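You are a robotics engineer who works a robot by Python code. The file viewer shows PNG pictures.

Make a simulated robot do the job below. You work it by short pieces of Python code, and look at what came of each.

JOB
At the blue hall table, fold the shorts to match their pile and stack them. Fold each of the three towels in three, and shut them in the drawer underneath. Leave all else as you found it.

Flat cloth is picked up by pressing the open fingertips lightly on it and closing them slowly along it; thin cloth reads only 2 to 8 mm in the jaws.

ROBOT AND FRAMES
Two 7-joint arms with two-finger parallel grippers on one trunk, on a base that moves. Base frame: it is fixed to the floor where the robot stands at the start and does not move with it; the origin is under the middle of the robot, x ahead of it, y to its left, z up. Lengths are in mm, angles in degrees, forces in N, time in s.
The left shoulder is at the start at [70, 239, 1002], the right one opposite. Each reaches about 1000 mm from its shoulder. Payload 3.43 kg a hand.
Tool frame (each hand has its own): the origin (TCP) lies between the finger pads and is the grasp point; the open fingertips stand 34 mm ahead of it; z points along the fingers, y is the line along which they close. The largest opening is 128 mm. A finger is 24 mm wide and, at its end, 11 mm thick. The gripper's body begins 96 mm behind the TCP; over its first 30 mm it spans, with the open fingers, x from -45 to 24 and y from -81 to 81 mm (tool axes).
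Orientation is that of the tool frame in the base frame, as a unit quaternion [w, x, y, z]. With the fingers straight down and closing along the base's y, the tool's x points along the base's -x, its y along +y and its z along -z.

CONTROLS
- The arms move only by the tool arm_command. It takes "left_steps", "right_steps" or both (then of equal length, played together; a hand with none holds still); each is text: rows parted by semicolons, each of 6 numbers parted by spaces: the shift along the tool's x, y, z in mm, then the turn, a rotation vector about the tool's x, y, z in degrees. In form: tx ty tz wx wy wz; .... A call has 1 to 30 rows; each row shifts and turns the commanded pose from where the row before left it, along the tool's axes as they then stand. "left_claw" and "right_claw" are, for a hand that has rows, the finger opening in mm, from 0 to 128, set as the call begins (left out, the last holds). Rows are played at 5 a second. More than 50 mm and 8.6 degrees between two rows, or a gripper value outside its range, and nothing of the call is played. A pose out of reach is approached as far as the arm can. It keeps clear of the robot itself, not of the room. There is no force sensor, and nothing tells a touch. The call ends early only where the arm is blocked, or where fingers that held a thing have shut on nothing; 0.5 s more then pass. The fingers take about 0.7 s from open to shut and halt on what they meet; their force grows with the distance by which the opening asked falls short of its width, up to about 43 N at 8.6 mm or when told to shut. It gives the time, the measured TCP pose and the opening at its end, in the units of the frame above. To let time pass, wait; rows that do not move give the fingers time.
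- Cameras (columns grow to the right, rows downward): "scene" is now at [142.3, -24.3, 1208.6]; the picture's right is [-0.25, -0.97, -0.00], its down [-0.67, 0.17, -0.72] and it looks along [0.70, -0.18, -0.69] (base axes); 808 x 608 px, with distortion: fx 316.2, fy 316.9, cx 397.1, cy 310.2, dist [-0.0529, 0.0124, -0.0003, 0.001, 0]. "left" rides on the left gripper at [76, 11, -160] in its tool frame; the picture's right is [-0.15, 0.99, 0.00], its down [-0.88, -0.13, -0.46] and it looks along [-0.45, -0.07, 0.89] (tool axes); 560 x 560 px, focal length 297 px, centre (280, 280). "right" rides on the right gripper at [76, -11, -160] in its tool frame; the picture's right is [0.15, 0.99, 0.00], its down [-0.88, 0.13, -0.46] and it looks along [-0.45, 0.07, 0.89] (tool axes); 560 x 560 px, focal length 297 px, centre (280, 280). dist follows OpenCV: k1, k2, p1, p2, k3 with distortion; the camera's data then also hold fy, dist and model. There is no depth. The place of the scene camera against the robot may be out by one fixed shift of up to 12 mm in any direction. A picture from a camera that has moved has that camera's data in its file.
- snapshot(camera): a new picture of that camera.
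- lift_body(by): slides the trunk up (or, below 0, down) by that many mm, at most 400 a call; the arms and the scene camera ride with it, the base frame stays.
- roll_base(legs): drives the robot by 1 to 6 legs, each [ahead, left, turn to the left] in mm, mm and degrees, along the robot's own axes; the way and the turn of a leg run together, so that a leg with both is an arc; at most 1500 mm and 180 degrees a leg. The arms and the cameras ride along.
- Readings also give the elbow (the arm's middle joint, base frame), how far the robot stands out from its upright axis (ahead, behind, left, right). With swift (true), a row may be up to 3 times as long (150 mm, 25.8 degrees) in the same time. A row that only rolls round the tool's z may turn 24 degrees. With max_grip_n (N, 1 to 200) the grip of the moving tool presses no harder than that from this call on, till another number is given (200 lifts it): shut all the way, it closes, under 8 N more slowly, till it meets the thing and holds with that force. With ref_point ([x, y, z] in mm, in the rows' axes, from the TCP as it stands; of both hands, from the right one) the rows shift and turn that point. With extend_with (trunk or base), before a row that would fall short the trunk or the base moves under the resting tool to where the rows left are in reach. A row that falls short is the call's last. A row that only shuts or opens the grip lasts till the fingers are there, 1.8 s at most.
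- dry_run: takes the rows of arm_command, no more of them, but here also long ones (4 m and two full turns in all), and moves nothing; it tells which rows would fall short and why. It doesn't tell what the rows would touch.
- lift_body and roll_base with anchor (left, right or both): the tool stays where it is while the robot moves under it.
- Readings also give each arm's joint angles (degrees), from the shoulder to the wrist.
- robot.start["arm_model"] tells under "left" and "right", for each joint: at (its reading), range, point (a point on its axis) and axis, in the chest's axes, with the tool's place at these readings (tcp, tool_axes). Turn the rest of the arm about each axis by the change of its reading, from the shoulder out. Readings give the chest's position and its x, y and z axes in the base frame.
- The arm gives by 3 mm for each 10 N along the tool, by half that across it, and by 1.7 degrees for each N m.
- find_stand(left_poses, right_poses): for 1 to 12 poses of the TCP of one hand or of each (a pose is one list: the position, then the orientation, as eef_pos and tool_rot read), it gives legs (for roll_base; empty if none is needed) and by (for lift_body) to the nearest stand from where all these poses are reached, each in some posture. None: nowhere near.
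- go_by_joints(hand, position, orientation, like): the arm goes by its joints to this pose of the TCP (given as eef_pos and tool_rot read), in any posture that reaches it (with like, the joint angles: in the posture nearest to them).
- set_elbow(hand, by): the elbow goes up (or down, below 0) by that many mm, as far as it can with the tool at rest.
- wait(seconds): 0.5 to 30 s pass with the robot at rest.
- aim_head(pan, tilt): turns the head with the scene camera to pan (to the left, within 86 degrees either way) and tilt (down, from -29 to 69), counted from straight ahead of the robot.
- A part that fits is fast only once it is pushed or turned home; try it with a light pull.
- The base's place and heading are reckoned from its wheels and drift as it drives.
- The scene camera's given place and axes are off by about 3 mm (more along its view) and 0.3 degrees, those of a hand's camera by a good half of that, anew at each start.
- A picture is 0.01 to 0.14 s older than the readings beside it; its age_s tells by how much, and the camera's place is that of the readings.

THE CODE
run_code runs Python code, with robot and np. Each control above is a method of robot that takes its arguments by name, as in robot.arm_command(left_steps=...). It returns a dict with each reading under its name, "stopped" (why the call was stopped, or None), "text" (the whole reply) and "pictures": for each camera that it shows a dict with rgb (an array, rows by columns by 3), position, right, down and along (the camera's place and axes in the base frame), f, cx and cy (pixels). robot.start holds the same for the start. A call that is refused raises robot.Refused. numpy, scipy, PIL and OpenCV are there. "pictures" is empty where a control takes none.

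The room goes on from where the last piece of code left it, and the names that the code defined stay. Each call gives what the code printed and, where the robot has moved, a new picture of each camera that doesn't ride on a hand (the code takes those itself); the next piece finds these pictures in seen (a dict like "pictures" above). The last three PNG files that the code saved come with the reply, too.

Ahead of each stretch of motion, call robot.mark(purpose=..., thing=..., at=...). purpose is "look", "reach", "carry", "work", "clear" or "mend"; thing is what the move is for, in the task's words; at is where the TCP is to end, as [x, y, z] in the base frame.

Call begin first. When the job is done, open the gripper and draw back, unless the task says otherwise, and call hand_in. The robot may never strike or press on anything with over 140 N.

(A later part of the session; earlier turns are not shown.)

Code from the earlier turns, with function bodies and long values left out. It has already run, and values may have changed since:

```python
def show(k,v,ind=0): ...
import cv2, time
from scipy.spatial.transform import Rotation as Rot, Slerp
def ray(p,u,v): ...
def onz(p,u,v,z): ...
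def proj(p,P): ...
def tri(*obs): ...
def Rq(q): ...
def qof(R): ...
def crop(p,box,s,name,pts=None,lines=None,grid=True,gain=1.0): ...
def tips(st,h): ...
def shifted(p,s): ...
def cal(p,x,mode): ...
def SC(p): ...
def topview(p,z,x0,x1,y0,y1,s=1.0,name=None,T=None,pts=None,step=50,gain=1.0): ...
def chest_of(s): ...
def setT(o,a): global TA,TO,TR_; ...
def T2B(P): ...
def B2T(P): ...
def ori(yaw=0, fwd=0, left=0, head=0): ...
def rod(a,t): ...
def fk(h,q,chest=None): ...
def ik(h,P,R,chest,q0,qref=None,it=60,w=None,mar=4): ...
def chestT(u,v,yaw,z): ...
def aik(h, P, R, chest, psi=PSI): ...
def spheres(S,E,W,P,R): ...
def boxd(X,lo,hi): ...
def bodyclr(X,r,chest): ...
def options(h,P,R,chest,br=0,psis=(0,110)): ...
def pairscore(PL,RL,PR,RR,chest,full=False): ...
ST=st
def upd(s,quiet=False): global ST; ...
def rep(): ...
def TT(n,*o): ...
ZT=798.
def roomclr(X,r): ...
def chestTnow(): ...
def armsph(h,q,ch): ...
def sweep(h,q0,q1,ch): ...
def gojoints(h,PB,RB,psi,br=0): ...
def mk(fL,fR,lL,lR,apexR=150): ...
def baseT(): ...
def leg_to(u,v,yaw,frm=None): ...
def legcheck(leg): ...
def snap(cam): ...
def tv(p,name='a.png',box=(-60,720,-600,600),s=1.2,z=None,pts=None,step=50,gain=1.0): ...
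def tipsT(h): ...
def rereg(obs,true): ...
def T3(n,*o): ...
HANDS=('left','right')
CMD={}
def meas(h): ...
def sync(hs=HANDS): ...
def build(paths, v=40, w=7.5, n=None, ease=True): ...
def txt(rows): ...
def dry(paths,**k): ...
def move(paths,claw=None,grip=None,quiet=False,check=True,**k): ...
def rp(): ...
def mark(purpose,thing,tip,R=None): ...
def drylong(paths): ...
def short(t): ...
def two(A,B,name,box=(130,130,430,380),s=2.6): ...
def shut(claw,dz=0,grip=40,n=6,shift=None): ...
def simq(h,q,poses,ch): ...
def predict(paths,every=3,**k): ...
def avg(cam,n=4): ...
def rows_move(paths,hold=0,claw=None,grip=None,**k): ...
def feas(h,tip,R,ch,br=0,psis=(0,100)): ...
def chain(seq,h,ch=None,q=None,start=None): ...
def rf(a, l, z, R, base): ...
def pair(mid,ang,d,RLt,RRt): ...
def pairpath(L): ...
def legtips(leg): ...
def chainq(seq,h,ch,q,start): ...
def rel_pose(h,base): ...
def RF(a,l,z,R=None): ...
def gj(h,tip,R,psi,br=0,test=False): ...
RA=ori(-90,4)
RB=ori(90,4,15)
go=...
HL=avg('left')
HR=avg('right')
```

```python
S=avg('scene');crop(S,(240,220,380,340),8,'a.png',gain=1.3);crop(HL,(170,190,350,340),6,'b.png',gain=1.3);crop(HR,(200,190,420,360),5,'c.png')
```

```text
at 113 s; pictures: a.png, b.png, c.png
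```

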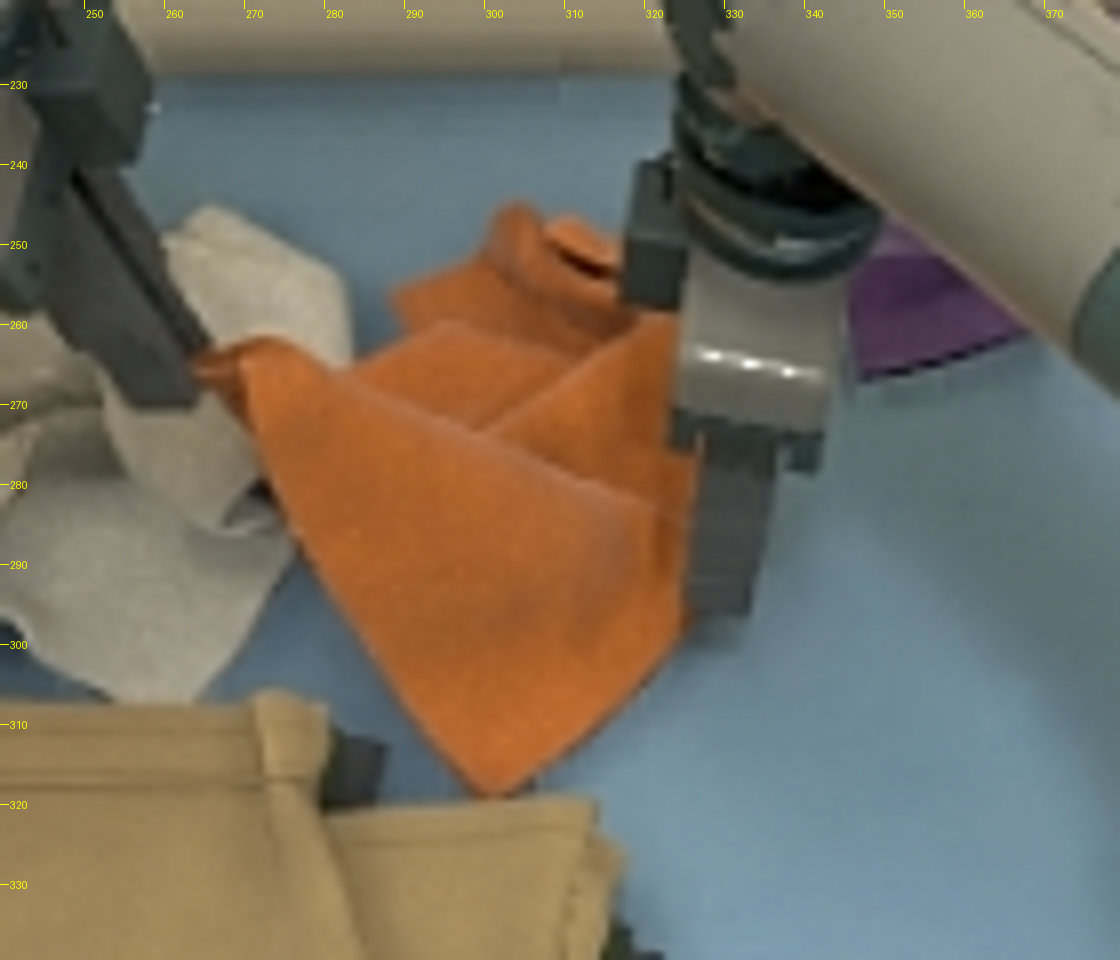

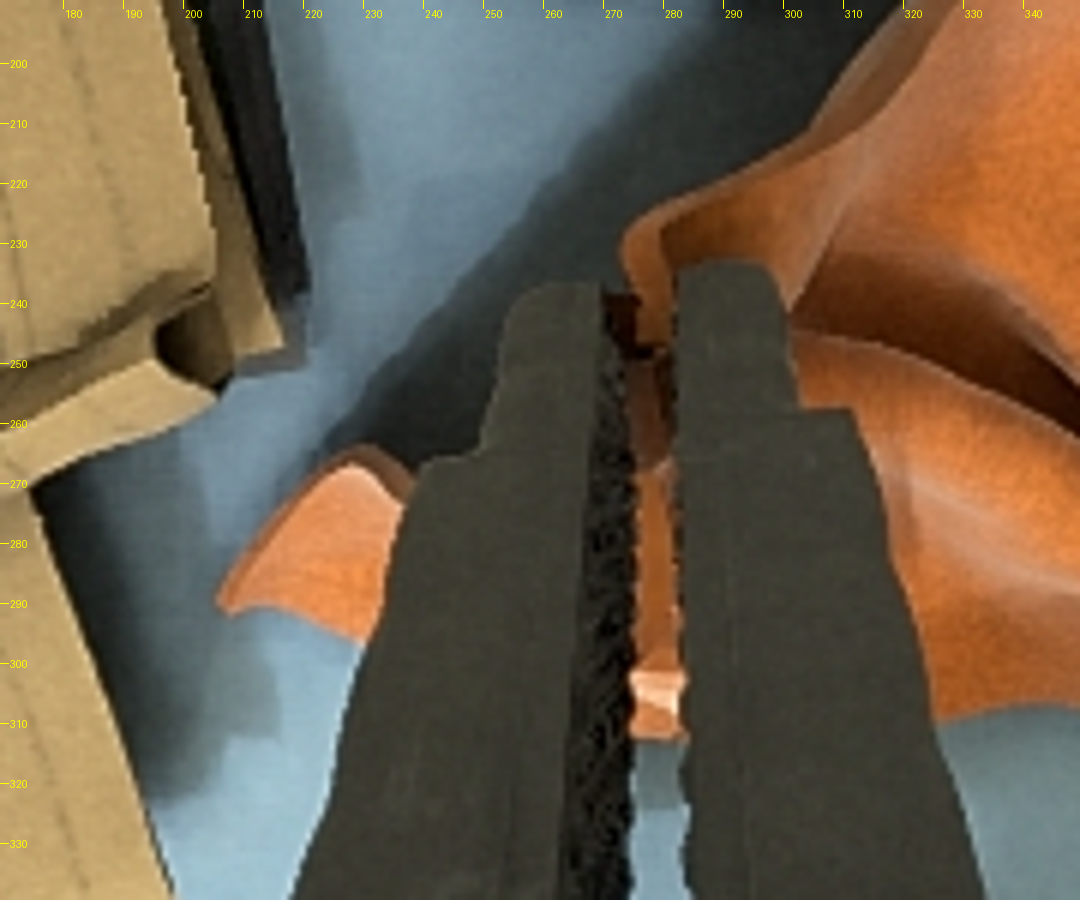

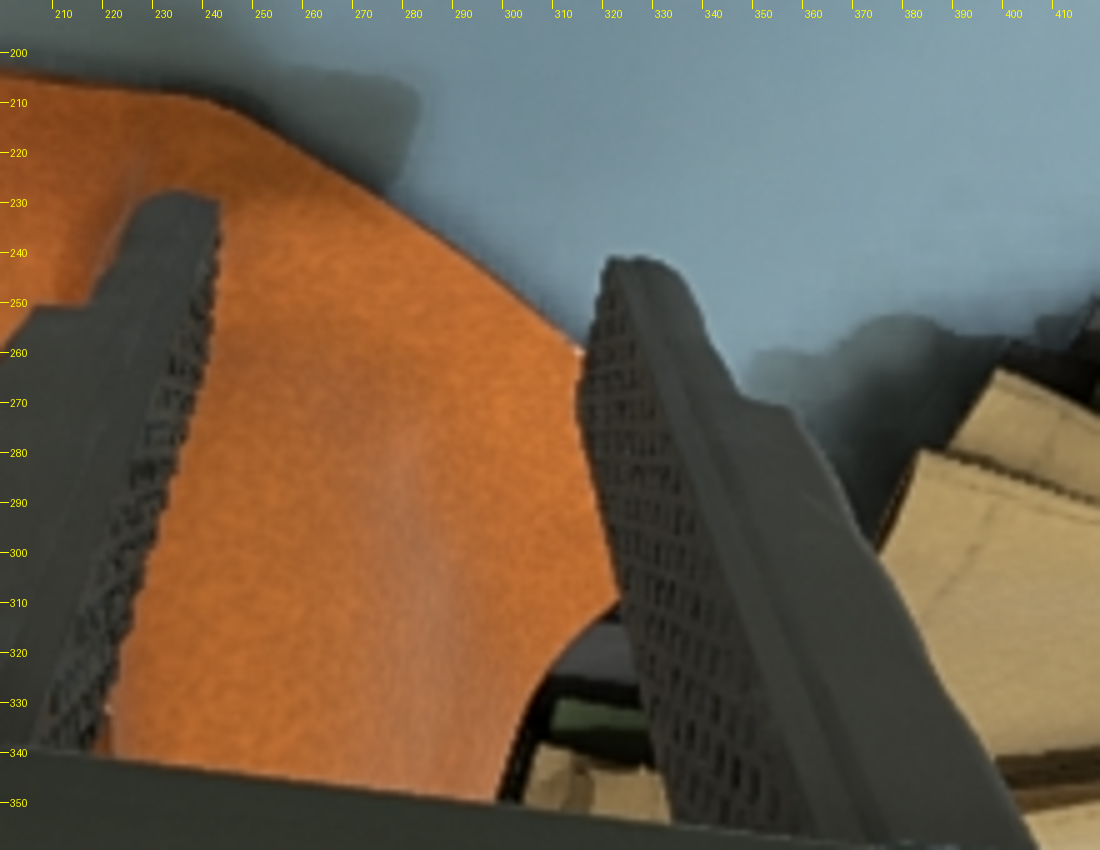

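```python
T3('tip',(HL,206.5,290.5),(S,301,319))
go={'left':[([340,335,1100],ori(-90,30)),([300,260,1240],ori(-90,55)),([250,130,1300],ori(-90,65))],
    'right':[([290,60,900],ori(65,18,18)),([220,-70,940],ori(50,35,10,30)),([160,-130,1000],ori(45,65,0,45))]}
predict(go,v=40,every=4)
```

```text
tip [265.9 264.5 815.4] [2.8, 2.8]
left 13 rows
    3 [ 341.  337. 1090.] q [  39.   34.  -20.  105.   36. -101.  -65.] e 0 elb [ -42.  463. 1142.] clr 30 233
    7 [ 306.  272. 1228.] q [  40.   33.  -20.  130.   26. -104.  -54.] e 0 elb [ -36.  455. 1141.] clr 38 229
    11 [ 257.  150. 1296.] q [  65.   33.  -57.  141.   21. -112.  -21.] e 8 elb [  52.  445. 1261.] clr 48 186
    12 [ 250.  130. 1300.] q [  74.   33.  -68.  141.   22. -112.  -11.] e 11 elb [  70.  440. 1309.] clr 53 179
right 13 rows
    3 [294.  68. 898.] q [ 38.   4. -49.  83.  30. -81. -17.] e 0 elb [ -11. -256. 1080.] clr 177 109
    7 [228. -59. 934.] q [ 23.  21. -37. 112.  34. -80.  -6.] e 0 elb [-113. -386. 1039.] clr 135 146
    11 [ 167. -126.  991.] q [ -1.  35. -22. 127.  42. -47. -10.] e 0 elb [-271. -481. 1044.] clr 69 195
    12 [ 160. -130. 1000.] q [ -4.  36. -20. 127.  44. -42. -12.] e 0 elb [-288. -488. 1048.] clr 73 194
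every row is in reach
at 113 s; pictures: scene
```

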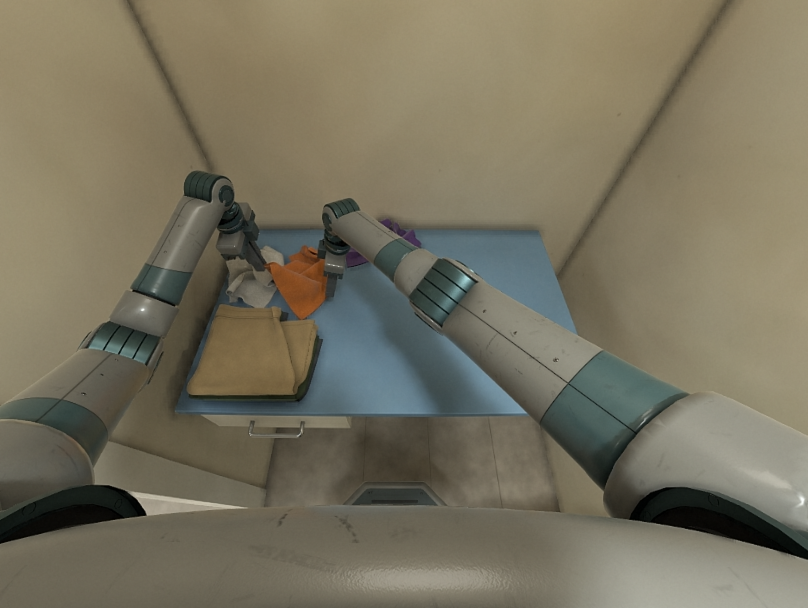

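```python
print(ST['stands out'])
mark('work','the orange towel: lift it by a corner',[360,100,1290],ori(-90,65))
upd(robot.set_elbow(hand='left',by=-55),True);rp()
go={'left':[([348,325,1080],ori(-90,32)),([352,245,1220],ori(-90,55)),([360,100,1290],ori(-90,65))],
    'right':[([290,60,900],ori(65,18,18)),([230,-70,940],ori(50,35,10,30)),([200,-140,1000],ori(45,62,0,45))]}
predict(go,v=40,every=4)
ok=move(go,v=38)
S=avg('scene');HL=avg('left');HR=avg('right');two(HL,HR,'a.png',(0,0,560,420),1.4);crop(S,(250,100,470,360),4.4,'b.png',gain=1.3)
```

```text
[760.0, 300.0, 520.0, 310.0]
t 114.6 None chest [-359.9  -10.  1402.3]
   left tip [344.8 351.7 954.7] err [-0.2 -0.3 -0.3] 0.4 gap 6.3 elb [ -19.  339. 1095.] clr 108 q [  38.   15.   -2.   81.   15. -108.  -90.]
   right tip [341.  174.4 879. ] err [ 1.  -0.6 -1. ] 0.2 gap 51.7 elb [  51.  -98. 1202.] clr 256 q [ 57. -18. -50.  32.  42. -72. -52.]
left 13 rows
    3 [ 348.  327. 1072.] q [  34.   14.    1.  105.   15. -108.  -87.] e 0 elb [ -37.  337. 1074.] clr 135 152
    7 [ 352.  254. 1211.] q [  36.    9.   -4.  123.    8. -105.  -82.] e 0 elb [ -21.  298. 1077.] clr 175 136
    11 [ 359.  121. 1285.] q [  41.   -1.  -19.  124.   -8. -102.  -75.] e 0 elb [   9.  212. 1097.] clr 194 112
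    12 [ 360.  100. 1290.] q [  41.   -3.  -21.  123.  -11. -101.  -74.] e 0 elb [   9.  199. 1099.] clr 196 108
right 13 rows
    3 [293.  67. 898.] q [ 38.   5. -49.  84.  30. -81. -17.] e 0 elb [ -12. -258. 1078.] clr 176 109
    7 [234. -61. 936.] q [ 23.  21. -36. 111.  34. -79.  -6.] e 0 elb [-111. -387. 1040.] clr 137 147
    11 [ 202. -135.  992.] q [  4.  34. -22. 123.  45. -51. -11.] e 0 elb [-235. -476. 1044.] clr 73 204
    12 [ 200. -140. 1000.] q [  2.  35. -20. 123.  47. -47. -13.] e 0 elb [-247. -483. 1046.] clr 73 209
every row is in reach
t 118.9 None chest [-362.2  -13.  1402.7]
   left tip [ 359.8   99.9 1290.1] err [-0.2 -0.1  0.1] 0.3 gap 6.1 elb [   6.  197. 1100.] clr 197 q [  41.   -3.  -20.  124.  -10. -101.  -74.]
   right tip [ 200.5 -141.1  998.8] err [ 0.5 -1.1 -1.2] 0.2 gap 51.7 elb [-248. -486. 1047.] clr 73 q [  3.  35. -21. 123.  46. -47. -12.]
at 119 s; pictures: scene, a.png, b.png
```

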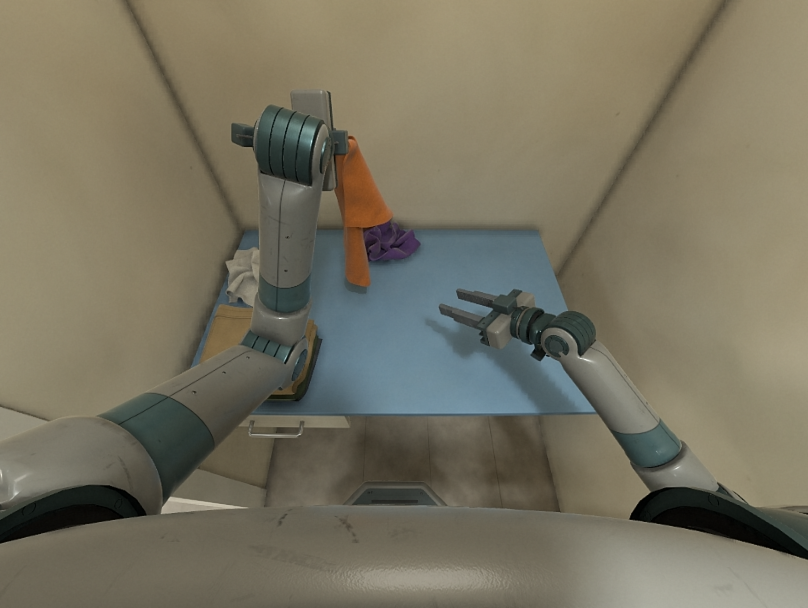

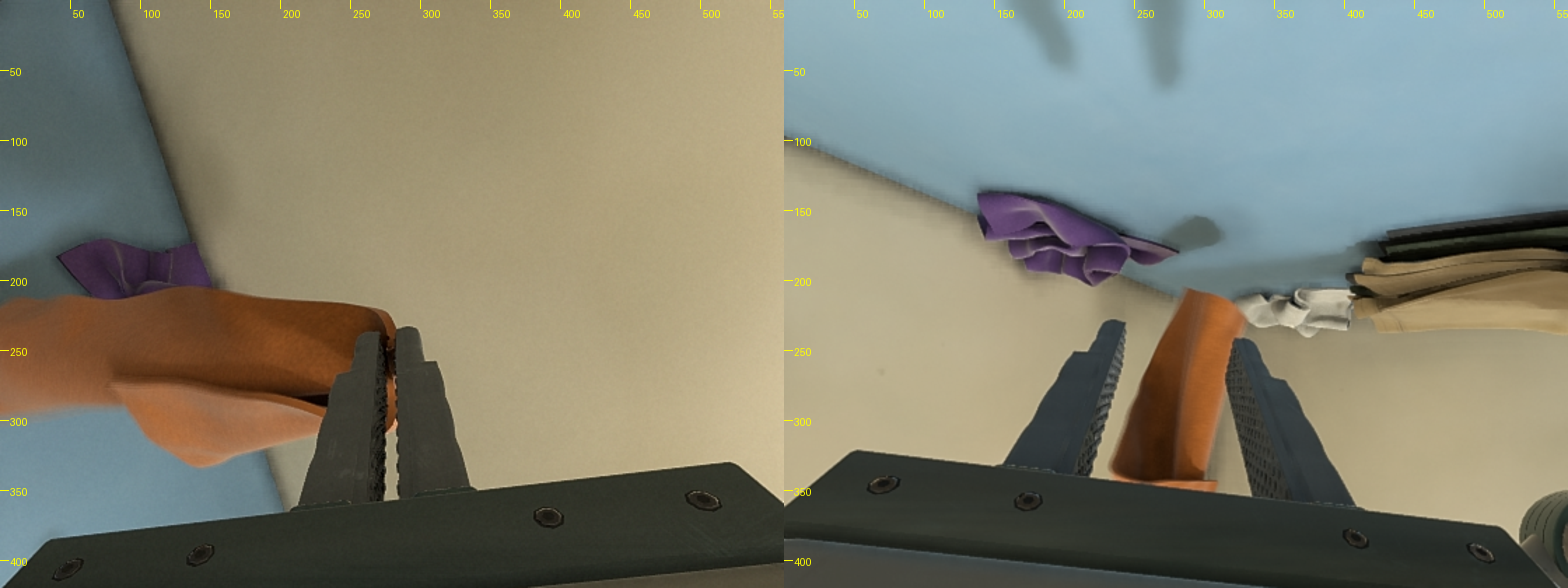

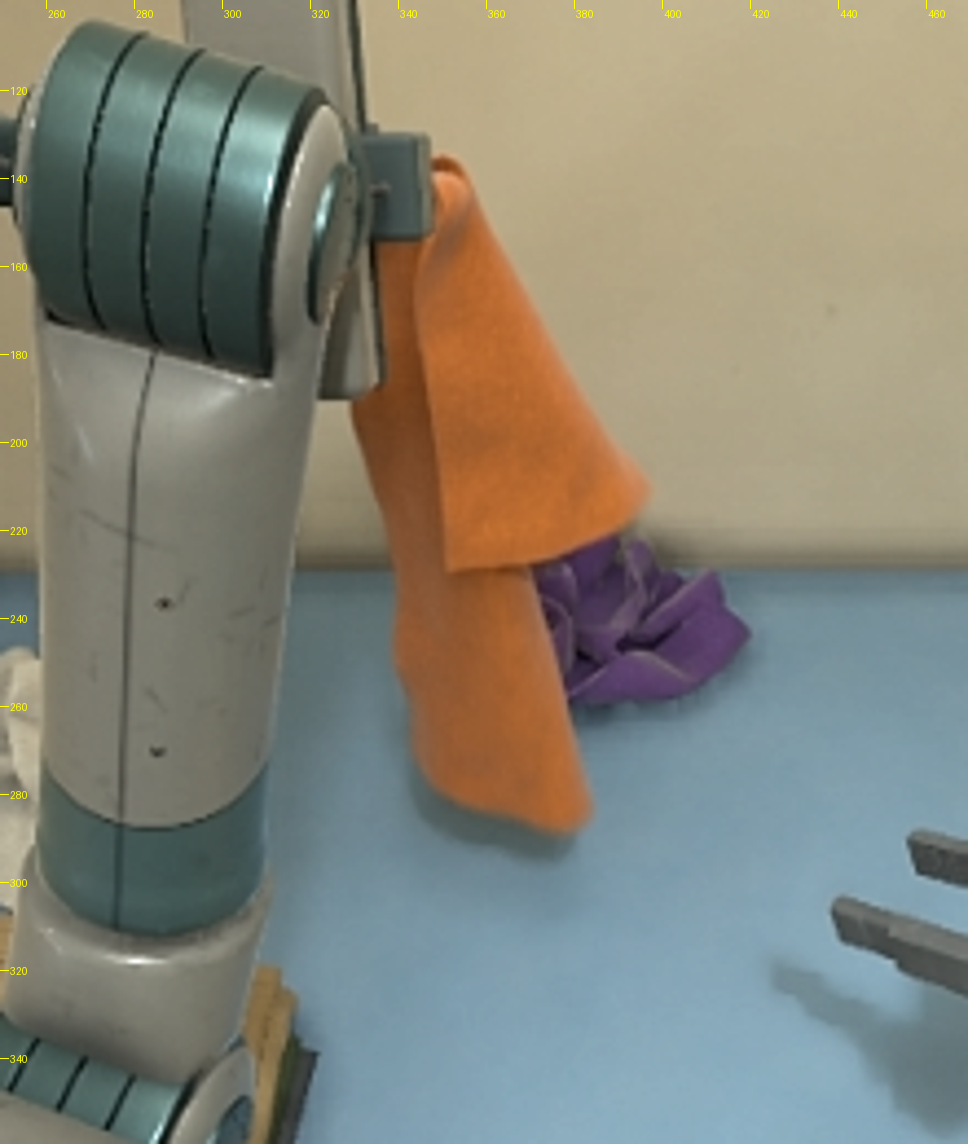

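```python
S=snap('scene');HL=snap('left');HR=snap('right')
crop(S,(310,120,430,310),6,'a.png',gain=1.3);crop(HL,(0,170,320,360),4.5,'b.png',gain=1.3);crop(HR,(200,190,380,370),6,'c.png')
```

```text
at 123 s; pictures: a.png, b.png, c.png
```

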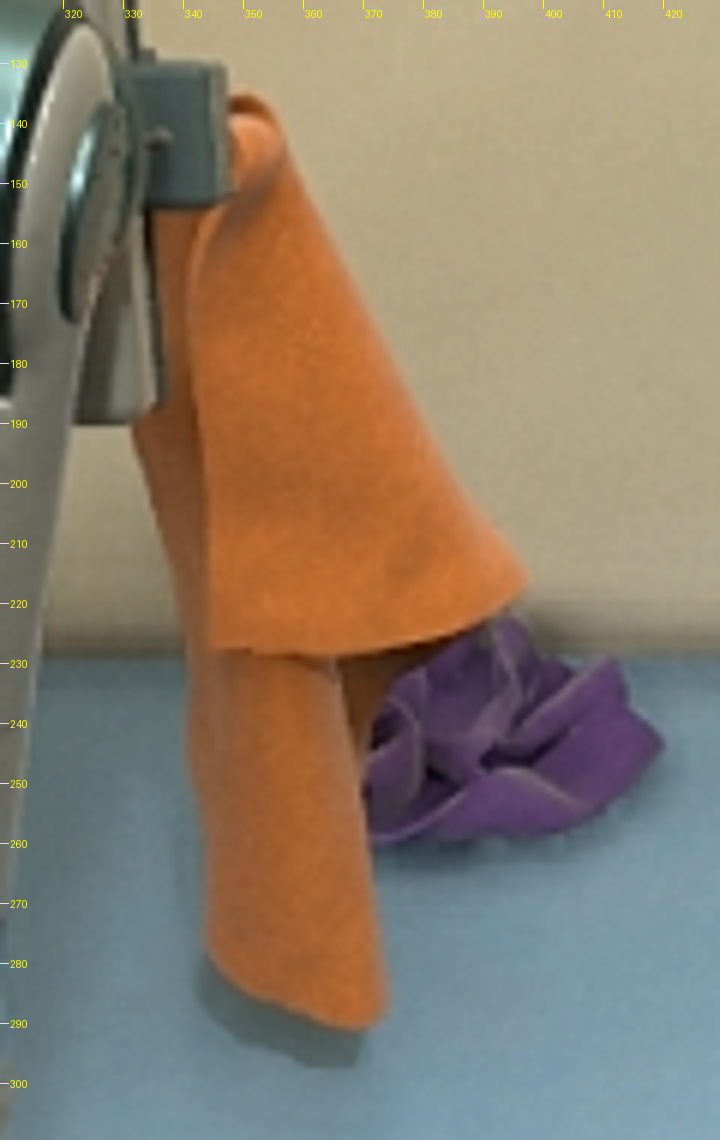

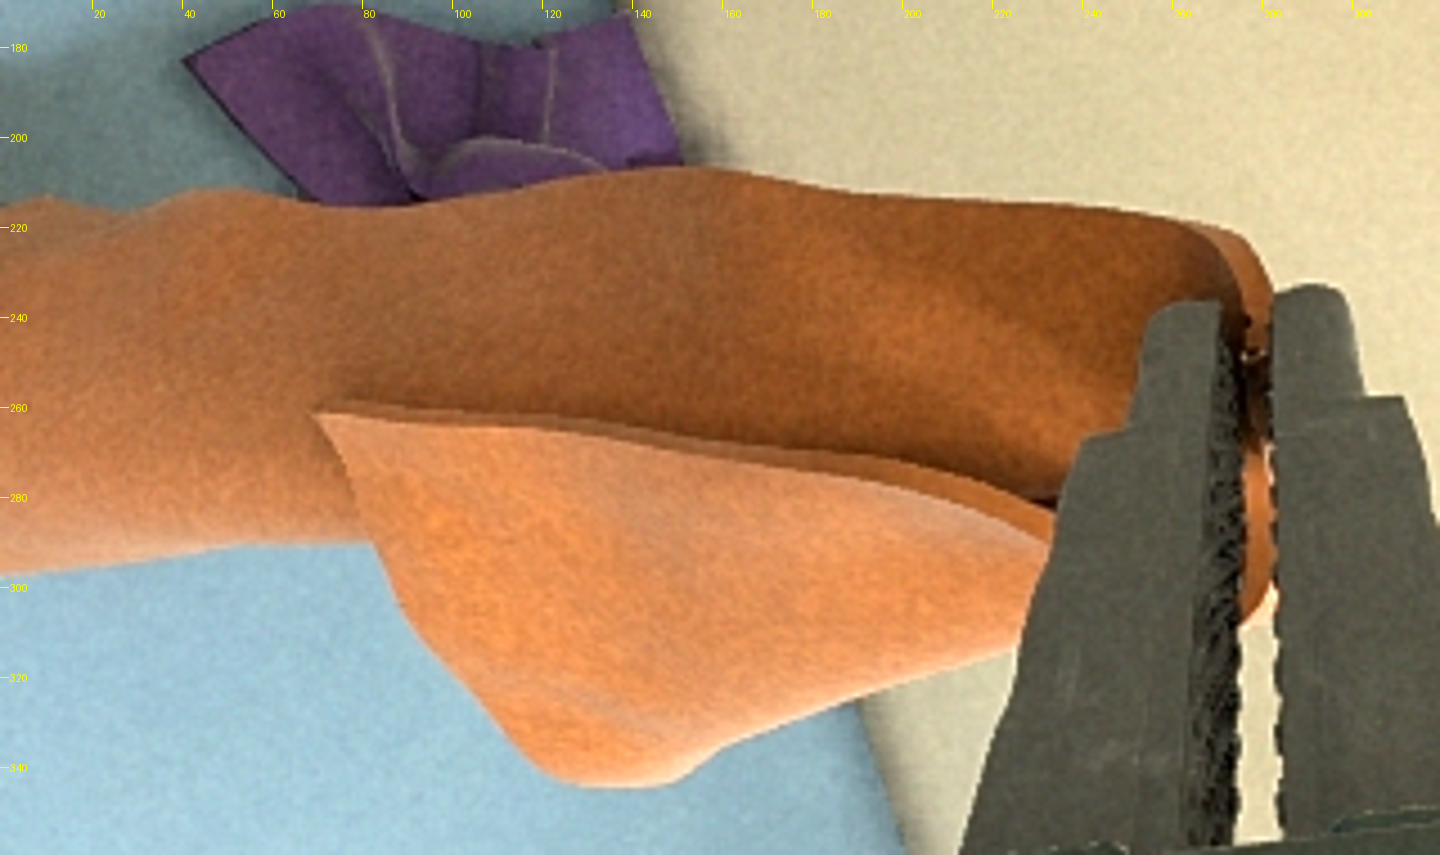

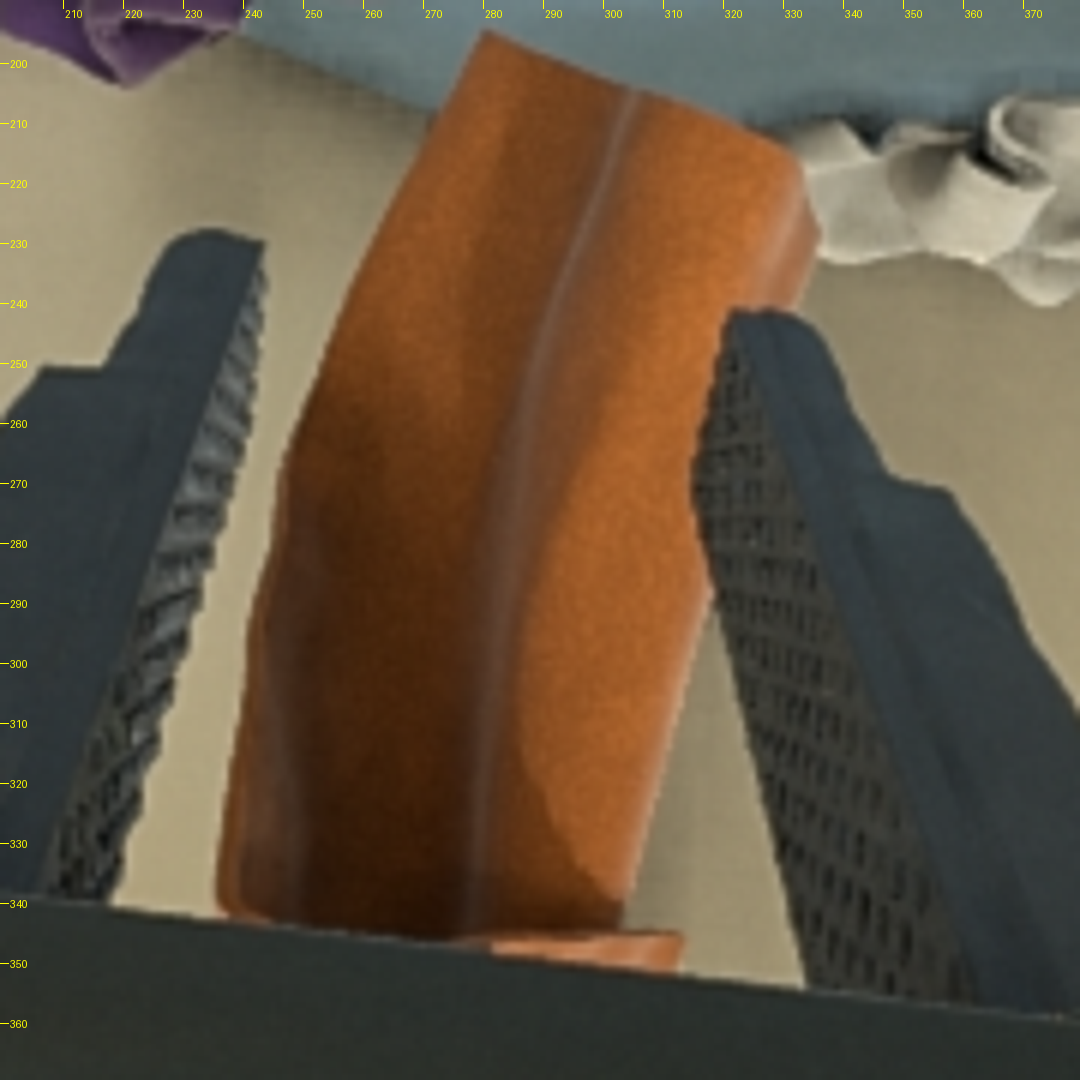

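```python
T3('B',(S,344.5,227.5),(HL,69.5,260.5),(HR,313,345))
T3('B sc+left',(S,344.5,227.5),(HL,69.5,260.5))
T3('B sc+right',(S,344.5,227.5),(HR,313,345))
T3('right lobe',(S,397.5,216),(HL,128,343),(HR,236,340))
T3('bottom',(S,373,289),(HR,304,204))
print('bottom corner',[B2T(o+d*t).round() for o,d in [ray(HR,280.5,194.5)] for t in(450,500,550)])
for i in range(6):
    p=snap('scene');g=p['rgb'][222:225,330:410].astype(int).mean(0);m=(g[:,0]>1.5*g[:,2]+20)&(g[:,0]>1.45*g[:,1])
    xs=np.where(m)[0]+330;print(xs.min(),xs.max(),end=' | ');time.sleep(0.15)
```

```text
B [ 321.7  100.4 1108.5] [1.0, 2.7, 1.8]
B sc+left [ 320.5  100.9 1108.8] [1.8, 1.8]
B sc+right [ 322.6   99.6 1109.1] [0.4, 0.4]
right lobe [ 356.7  -19.7 1100. ] [11.0, 18.5, 9.4]
bottom [324.2  44.5 896.9] [7.5, 7.5]
bottom corner [array([357.,  18., 892.]), array([389.,  53., 877.]), array([422.,  88., 862.])]
344 389 | 343 389 | 343 389 | 342 389 | 343 388 | 343 388 |
at 128 s; pictures: none, as the robot has not moved
```

```python
Bp=np.array([322,86,1109.]);RG=ori(90,138);t_=RG.apply([0,0,1]);print(t_,RG.apply([1,0,0]),RG.apply([0,1,0]))
print(feas('right',Bp+30*t_,RG,chestTnow(),0),'|',feas('right',Bp+30*t_,RG,chestTnow(),1))
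go={'right':[([235,-50,1030],Slerp([0,1],Rot.concatenate([CMD['right'][1],RG]))(0.55)),([270,50,1055],Slerp([0,1],Rot.concatenate([CMD['right'][1],RG]))(0.95)),(Bp-35*t_,RG)]}
predict(go,v=35,every=3)
```

```text
[0.7 0.  0.7] [ 0. -1. -0.] [ 0.7  0.  -0.7]
10..100  [  39.   -9.  -76.   42. -108.  -86.   41.] clr 45 | 10..100  [  39.   -9.  -76.   42.   72.   86. -139.] clr 45
right 19 rows
    2 [ 208. -121. 1007.] q [ -2.  24. -21. 127.  19. -47. -13.] e 0 elb [-279. -416. 1007.] clr 32 142
    5 [ 219.  -93. 1017.] q [ -8.  10. -23. 124. -10. -36. -21.] e 0 elb [-325. -312.  979.] clr 4 44
    8 [ 231.  -61. 1027.] q [-14.  -9. -17. 113. -38. -12. -26.] e 0 elb [-364. -174.  986.] clr 69 -54
    11 [ 243.  -25. 1036.] q [-11. -19. -13.  95.   6.  21. -92.] e 0 elb [-344. -105. 1002.] clr 75 -123
    14 [ 256.   17. 1045.] q [  -1.  -20.  -15.   72.    5.   50. -105.] e 0 elb [-269.  -98. 1002.] clr 13 -120
    17 [ 288.   74. 1073.] q [  18.  -20.  -23.   43.   12.   75. -120.] e 0 elb [-147.  -93. 1033.] clr -9 -26
    18 [ 299.   86. 1083.] q [  22.  -20.  -27.   38.   17.   78. -123.] e 0 elb [-121.  -90. 1045.] clr -4 -6
every row is in reach
at 129 s; pictures: scene
```

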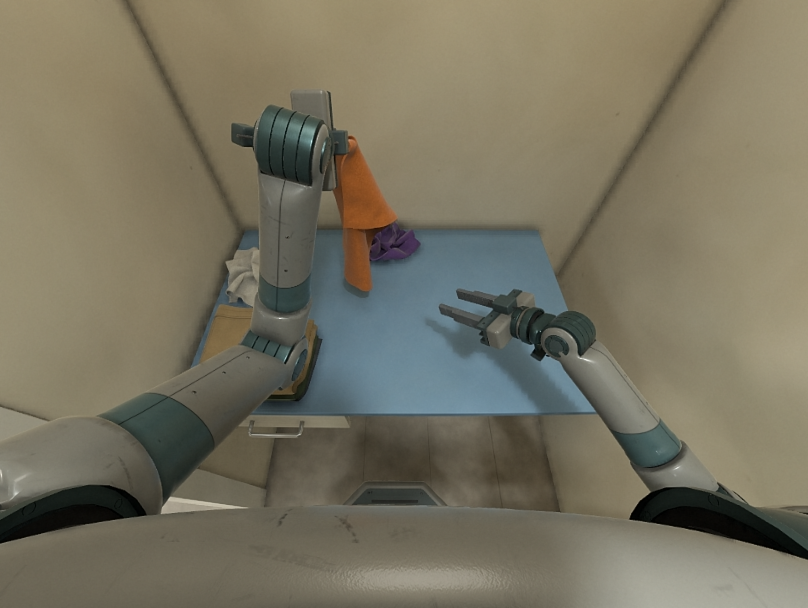

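```python
Bp=np.array([322,86,1169.]);RG=ori(90,140);t_=RG.apply([0,0,1])
go={'left':[([360,100,1315],ori(-90,67)),([360,100,1340],ori(-90,69)),([360,100,1350],ori(-90,70))],
    'right':[([235,-70,1040],ori(45,70,0,0)),([260,20,1090],ori(75,108,0,0)),(Bp-45*t_,RG)]}
predict(go,v=35,every=2)
gj('right',Bp-45*t_,RG,50,test=True)
```

```text
left 19 rows
    1 [ 360.  100. 1296.] q [  41.   -3.  -20.  123.  -11. -101.  -74.] e 0 elb [   9.  197. 1101.] clr 198 109
    3 [ 360.  100. 1303.] q [  42.   -3.  -20.  123.  -11. -101.  -74.] e 0 elb [  12.  196. 1105.] clr 202 111
    5 [ 360.  100. 1311.] q [  42.   -3.  -20.  123.  -11. -101.  -75.] e 0 elb [  15.  196. 1108.] clr 205 113
    7 [ 360.  100. 1318.] q [  43.   -3.  -20.  124.  -11. -101.  -75.] e 0 elb [  18.  195. 1112.] clr 209 115
    9 [ 360.  100. 1327.] q [  44.   -3.  -20.  124.  -11. -102.  -75.] e 0 elb [  22.  194. 1116.] clr 213 117
    11 [ 360.  100. 1335.] q [  44.   -3.  -20.  124.  -11. -102.  -75.] e 0 elb [  25.  194. 1120.] clr 217 119
    13 [ 360.  100. 1341.] q [  45.   -3.  -20.  124.  -11. -102.  -75.] e 0 elb [  28.  193. 1122.] clr 219 120
    15 [ 360.  100. 1346.] q [  45.   -3.  -20.  124.  -11. -102.  -75.] e 0 elb [  29.  193. 1124.] clr 221 122
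    17 [ 360.  100. 1349.] q [  46.   -3.  -20.  124.  -11. -102.  -75.] e 0 elb [  31.  193. 1126.] clr 223 122
    18 [ 360.  100. 1350.] q [  46.   -3.  -20.  124.  -11. -102.  -75.] e 0 elb [  31.  193. 1126.] clr 223 123
right 19 rows
    1 [ 209. -126. 1008.] q [  3.  27. -22. 127.  26. -55.  -8.] e 0 elb [-248. -436. 1018.] clr 45 167
    3 [ 220. -106. 1020.] q [  2.  17. -26. 130.   2. -63.  -9.] e 0 elb [-250. -361.  990.] clr 17 100
    5 [ 230.  -83. 1032.] q [  2.   7. -32. 127. -22. -65. -11.] e 0 elb [-256. -286.  977.] clr 3 39
    7 [ 239.  -59. 1046.] q [  0.   1. -37. 121. -44. -59. -10.] e 0 elb [-266. -242.  975.] clr 14 -9
    9 [ 246.  -32. 1060.] q [ -0.  -0. -40. 113. -63. -49.  -3.] e 0 elb [-271. -228.  975.] clr 22 -27
    11 [ 253.   -4. 1076.] q [  2.  -1. -43. 104. -85. -44.   9.] e 0 elb [-259. -221.  976.] clr 28 -27
    13 [ 262.   24. 1093.] q [   7.   -0.  -48.   94. -104.  -48.   20.] e 0 elb [-220. -224.  981.] clr 41 -3
    15 [ 274.   52. 1110.] q [  15.   -3.  -53.   78. -119.  -60.   31.] e 0 elb [-164. -204.  997.] clr 76 3
    17 [ 289.   79. 1130.] q [  24.   -8.  -56.   59. -130.  -74.   38.] e 0 elb [-106. -168. 1027.] clr 47 13
    18 [ 293.   86. 1135.] q [  27.   -9.  -56.   53. -132.  -78.   40.] e 0 elb [ -91. -155. 1038.] clr 42 20
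every row is in reach
right q [  32.   -6.  -69.   53. -118.  -84.   36.] mar 17 clr 41 46 low tip 854
at 129 s; pictures: scene
```

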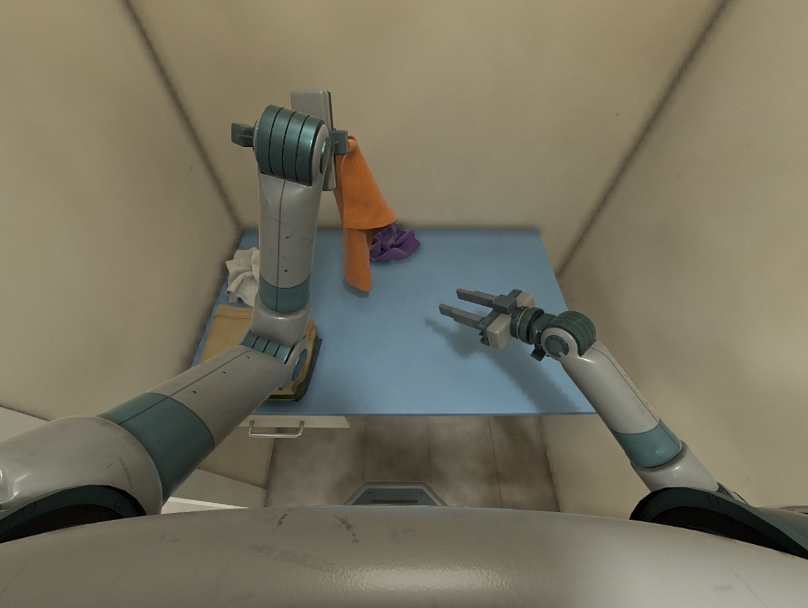

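```python
mark('reach','the orange towel, hanging second corner',Bp+30*t_,RG)
upd(robot.lift_body(by=52),True)
for h in HANDS: CMD[h]=(CMD[h][0]+[0,0,52],CMD[h][1])
rp()
Bp=np.array([322,86,1161.])
go={'right':[([240,-70,1075],ori(45,70,0,0)),([262,20,1095],ori(75,108,0,0)),(Bp-48*t_,RG)]}
predict(go,v=35,every=3)
ok=move(go,claw={'right':34},v=35)
S=snap('scene');HL=snap('left');HR=snap('right');two(HL,HR,'a.png',(0,0,560,420),1.4);crop(S,(290,110,430,310),5.5,'b.png',gain=1.3)
```

```text
t 130.8 None chest [-361.8  -13.3 1454.2]
   left tip [ 359.9   99.6 1341.3] err [-0.1 -0.4 -0.7] 0.2 gap 6.1 elb [   5.  196. 1150.] clr 247 q [  41.   -3.  -20.  124.  -11. -101.  -75.]
   right tip [ 200.8 -140.4 1050.2] err [ 0.8 -0.4 -1.8] 0.2 gap 51.7 elb [-247. -485. 1098.] clr 124 q [  3.  35. -21. 123.  46. -47. -12.]
right 19 rows
    2 [ 217. -116. 1061.] q [  2.  22. -24. 128.  14. -59.  -8.] e 0 elb [-248. -398. 1053.] clr 80 133
    5 [ 235.  -83. 1071.] q [  1.   7. -31. 125. -22. -62. -11.] e 0 elb [-261. -283. 1028.] clr 53 36
    8 [ 247.  -46. 1080.] q [ -2.  -1. -37. 113. -55. -49.  -5.] e 0 elb [-281. -227. 1026.] clr 66 -27
    11 [ 256.   -4. 1089.] q [ -0.  -3. -40.  98. -94. -41.  18.] e 0 elb [-270. -212. 1028.] clr 75 -37
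    14 [ 268.   38. 1101.] q [  11.   -3.  -49.   76. -120.  -57.   37.] e 0 elb [-196. -206. 1039.] clr 94 -15
    17 [ 288.   79. 1121.] q [  25.  -13.  -54.   40. -135.  -83.   48.] e 0 elb [-102. -132. 1090.] clr 38 8
    18 [ 291.   86. 1124.] q [  29.  -16.  -54.   30. -136.  -89.   51.] e 0 elb [ -83. -108. 1110.] clr 32 22
every row is in reach
t 137.3 None chest [-361.   -10.9 1454.7]
   left tip [ 359.7  102.  1341.5] err [-0.3  2.  -0.5] 0.2 gap 6.1 elb [   4.  196. 1151.] clr 247 q [  41.   -3.  -20.  124.  -11. -101.  -75.]
   right tip [ 292.6   86.5 1123.5] err [ 1.5  0.5 -0.8] 0.3 gap 33.0 elb [ -51. -126. 1125.] clr 33 q [  36.  -12.  -85.   32. -104.  -97.   46.]
at 137 s; pictures: scene, a.png, b.png
```

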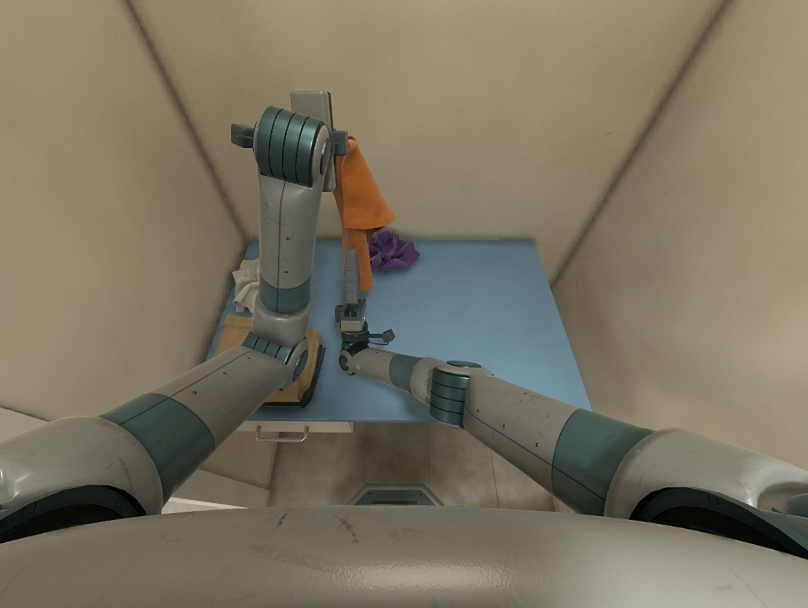

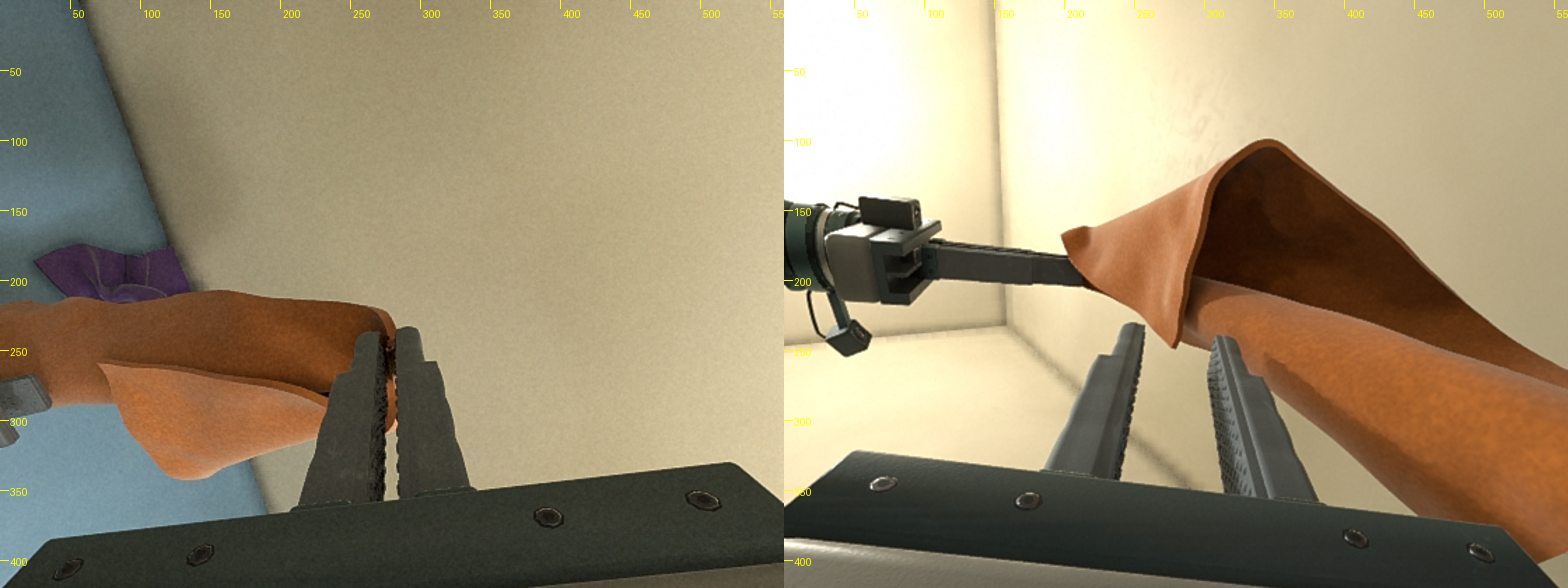

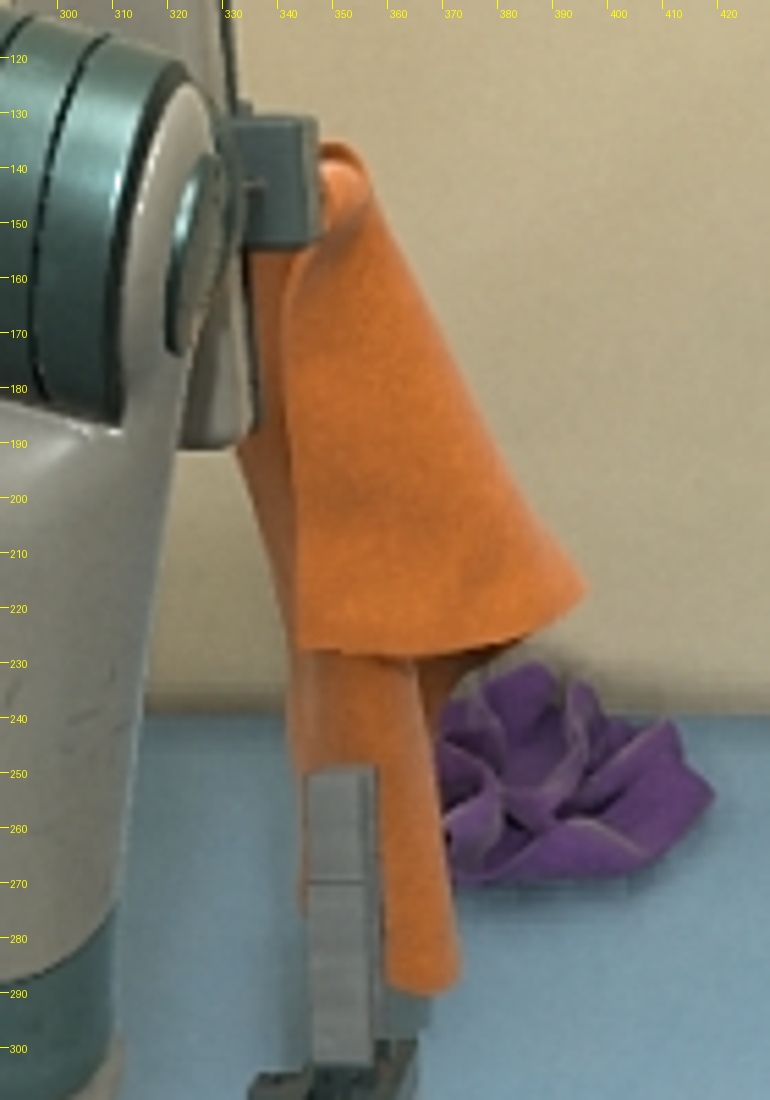

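```python
Bm=T3('B',(S,343.5,227.5),(HL,72,261),(HR,278,248))
T3('edge',(S,365,228),(HR,293,165))
Bp=Bm+[0,-15,0]
print(Bp,Bp+28*t_)
ok=move({'right':[(Bp-20*t_,RG),(Bp+28*t_,RG)]},v=18)
HL=snap('left');HR=snap('right');two(HL,HR,'a.png',(20,100,420,360),1.95)
```

```text
B [ 322.8  102.8 1159.6] [1.2, 1.3, 1.2]
edge [ 324.4   44.4 1159.3] [10.7, 10.7]
[ 322.8   87.8 1159.6] [ 340.8   87.8 1181.1]
t 139.6 None chest [-360.6  -11.  1454.7]
   left tip [ 359.9  102.1 1341.4] err [-0.1  2.1 -0.6] 0.2 gap 6.1 elb [   4.  196. 1150.] clr 247 q [  41.   -3.  -20.  124.  -11. -101.  -75.]
   right tip [ 341.7   88.3 1181.1] err [ 0.9  0.5 -0. ] 0.3 gap 33.0 elb [ -18. -144. 1146.] clr 91 q [  42.  -10.  -83.   39. -102.  -91.   42.]
at 140 s; pictures: scene, a.png
```

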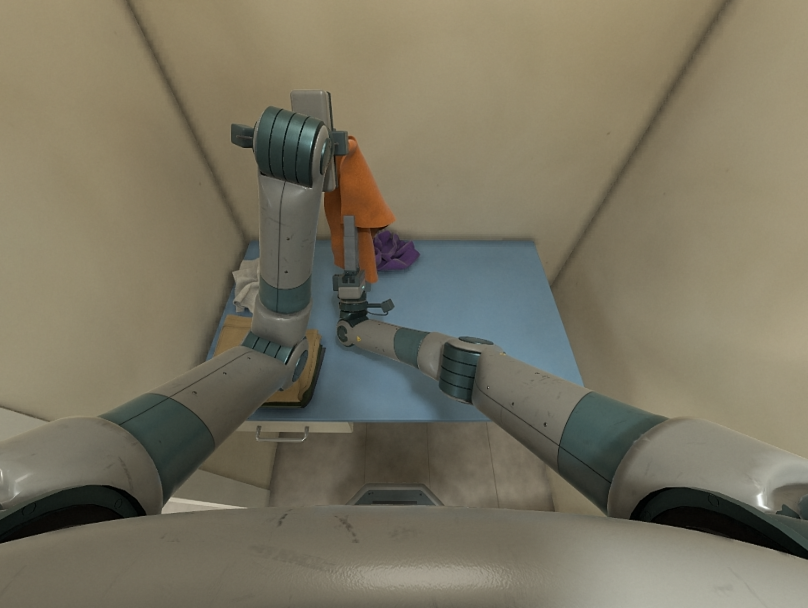

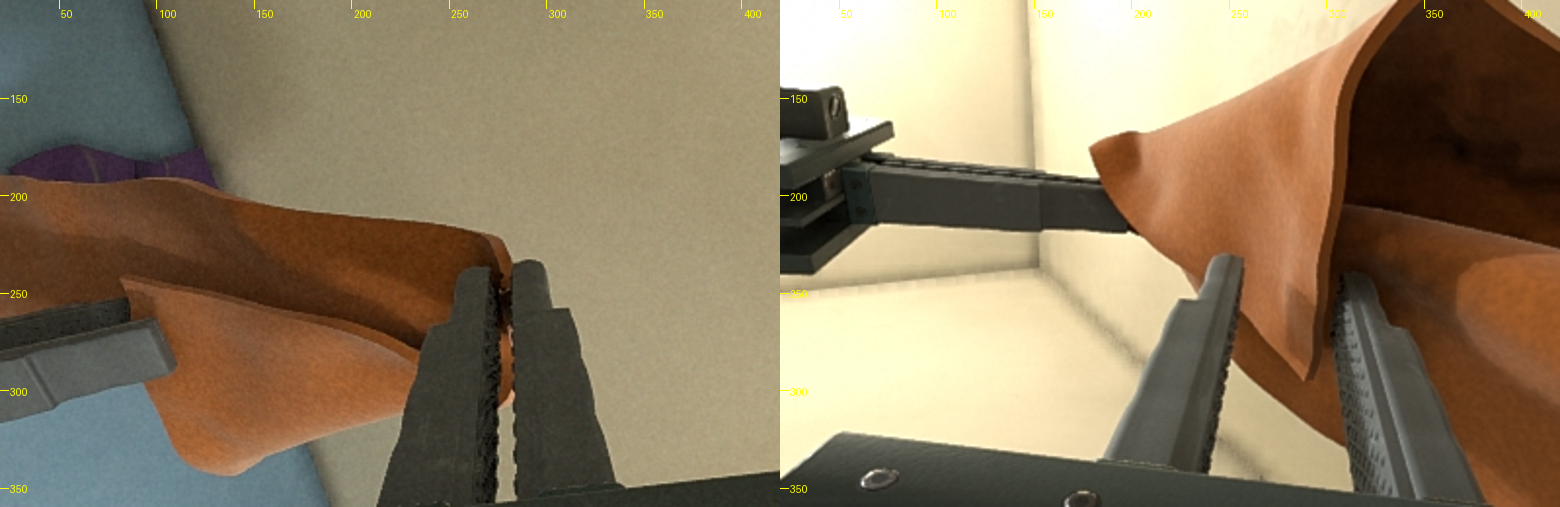

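```python
Bm=T3('B',(HL,82,242),(HR,291,294));p,R=CMD['right'];print('in tool axes from tip',R.inv().apply(Bm-p))
crop(HR,(220,190,360,320),7,'a.png')
```

```text
B [ 337.5  112.4 1159.5] [2.4, 2.4]
in tool axes from tip [-24.6  11.3 -18.7]
at 140 s; pictures: a.png
```

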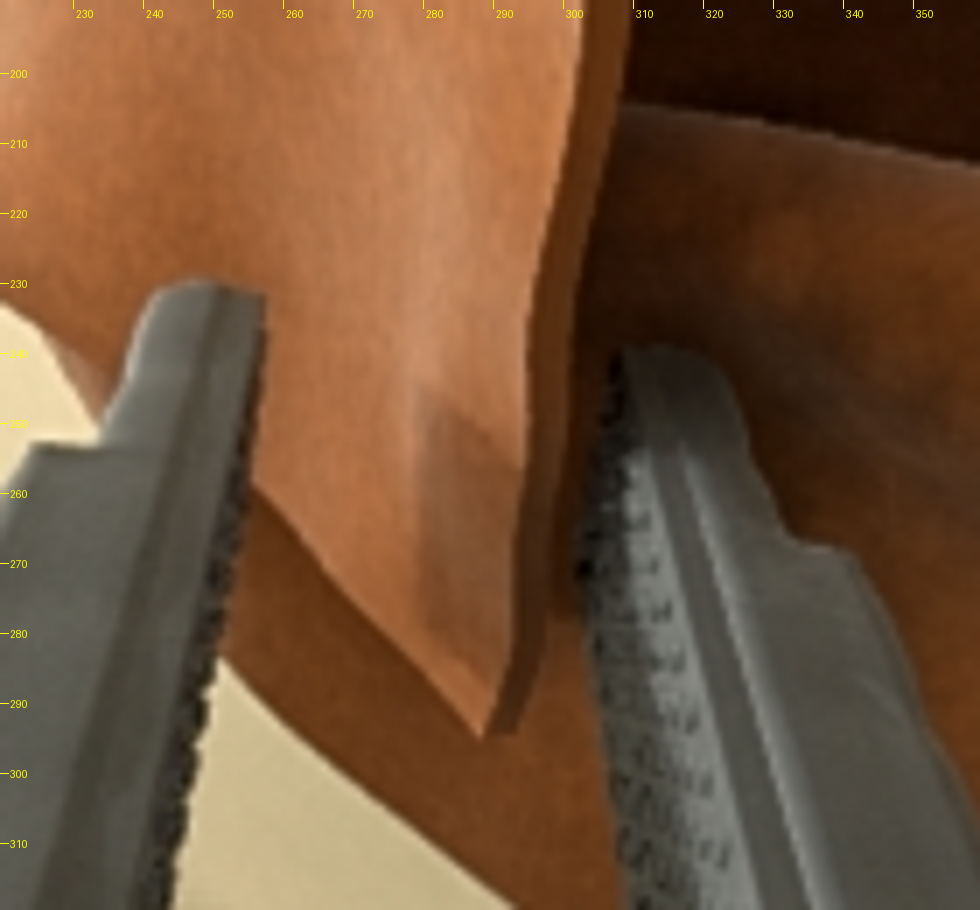

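```python
mark('work','the orange towel: grip the second corner',[344,95,1188],RG)
shut({'right':0},dz=7,grip=30,n=5,shift={'right':[3,7,0]})
HL=snap('left');HR=snap('right');two(HL,HR,'a.png',(20,100,420,360),1.95)
```

```text
t 140.7 None chest [-360.6  -11.  1454.7]
   left tip [ 359.8  102.1 1341.5] err [-0.2  2.1 -0.5] 0.2 gap 6.1 elb [   4.  196. 1151.] clr 247 q [  41.   -3.  -20.  124.  -11. -101.  -75.]
   right tip [ 344.6   94.9 1187.9] err [ 0.8  0.  -0.2] 0.4 gap 3.1 elb [ -15. -140. 1150.] clr 98 q [  42.  -11.  -82.   39. -102.  -90.   41.]
at 141 s; pictures: scene, a.png
```

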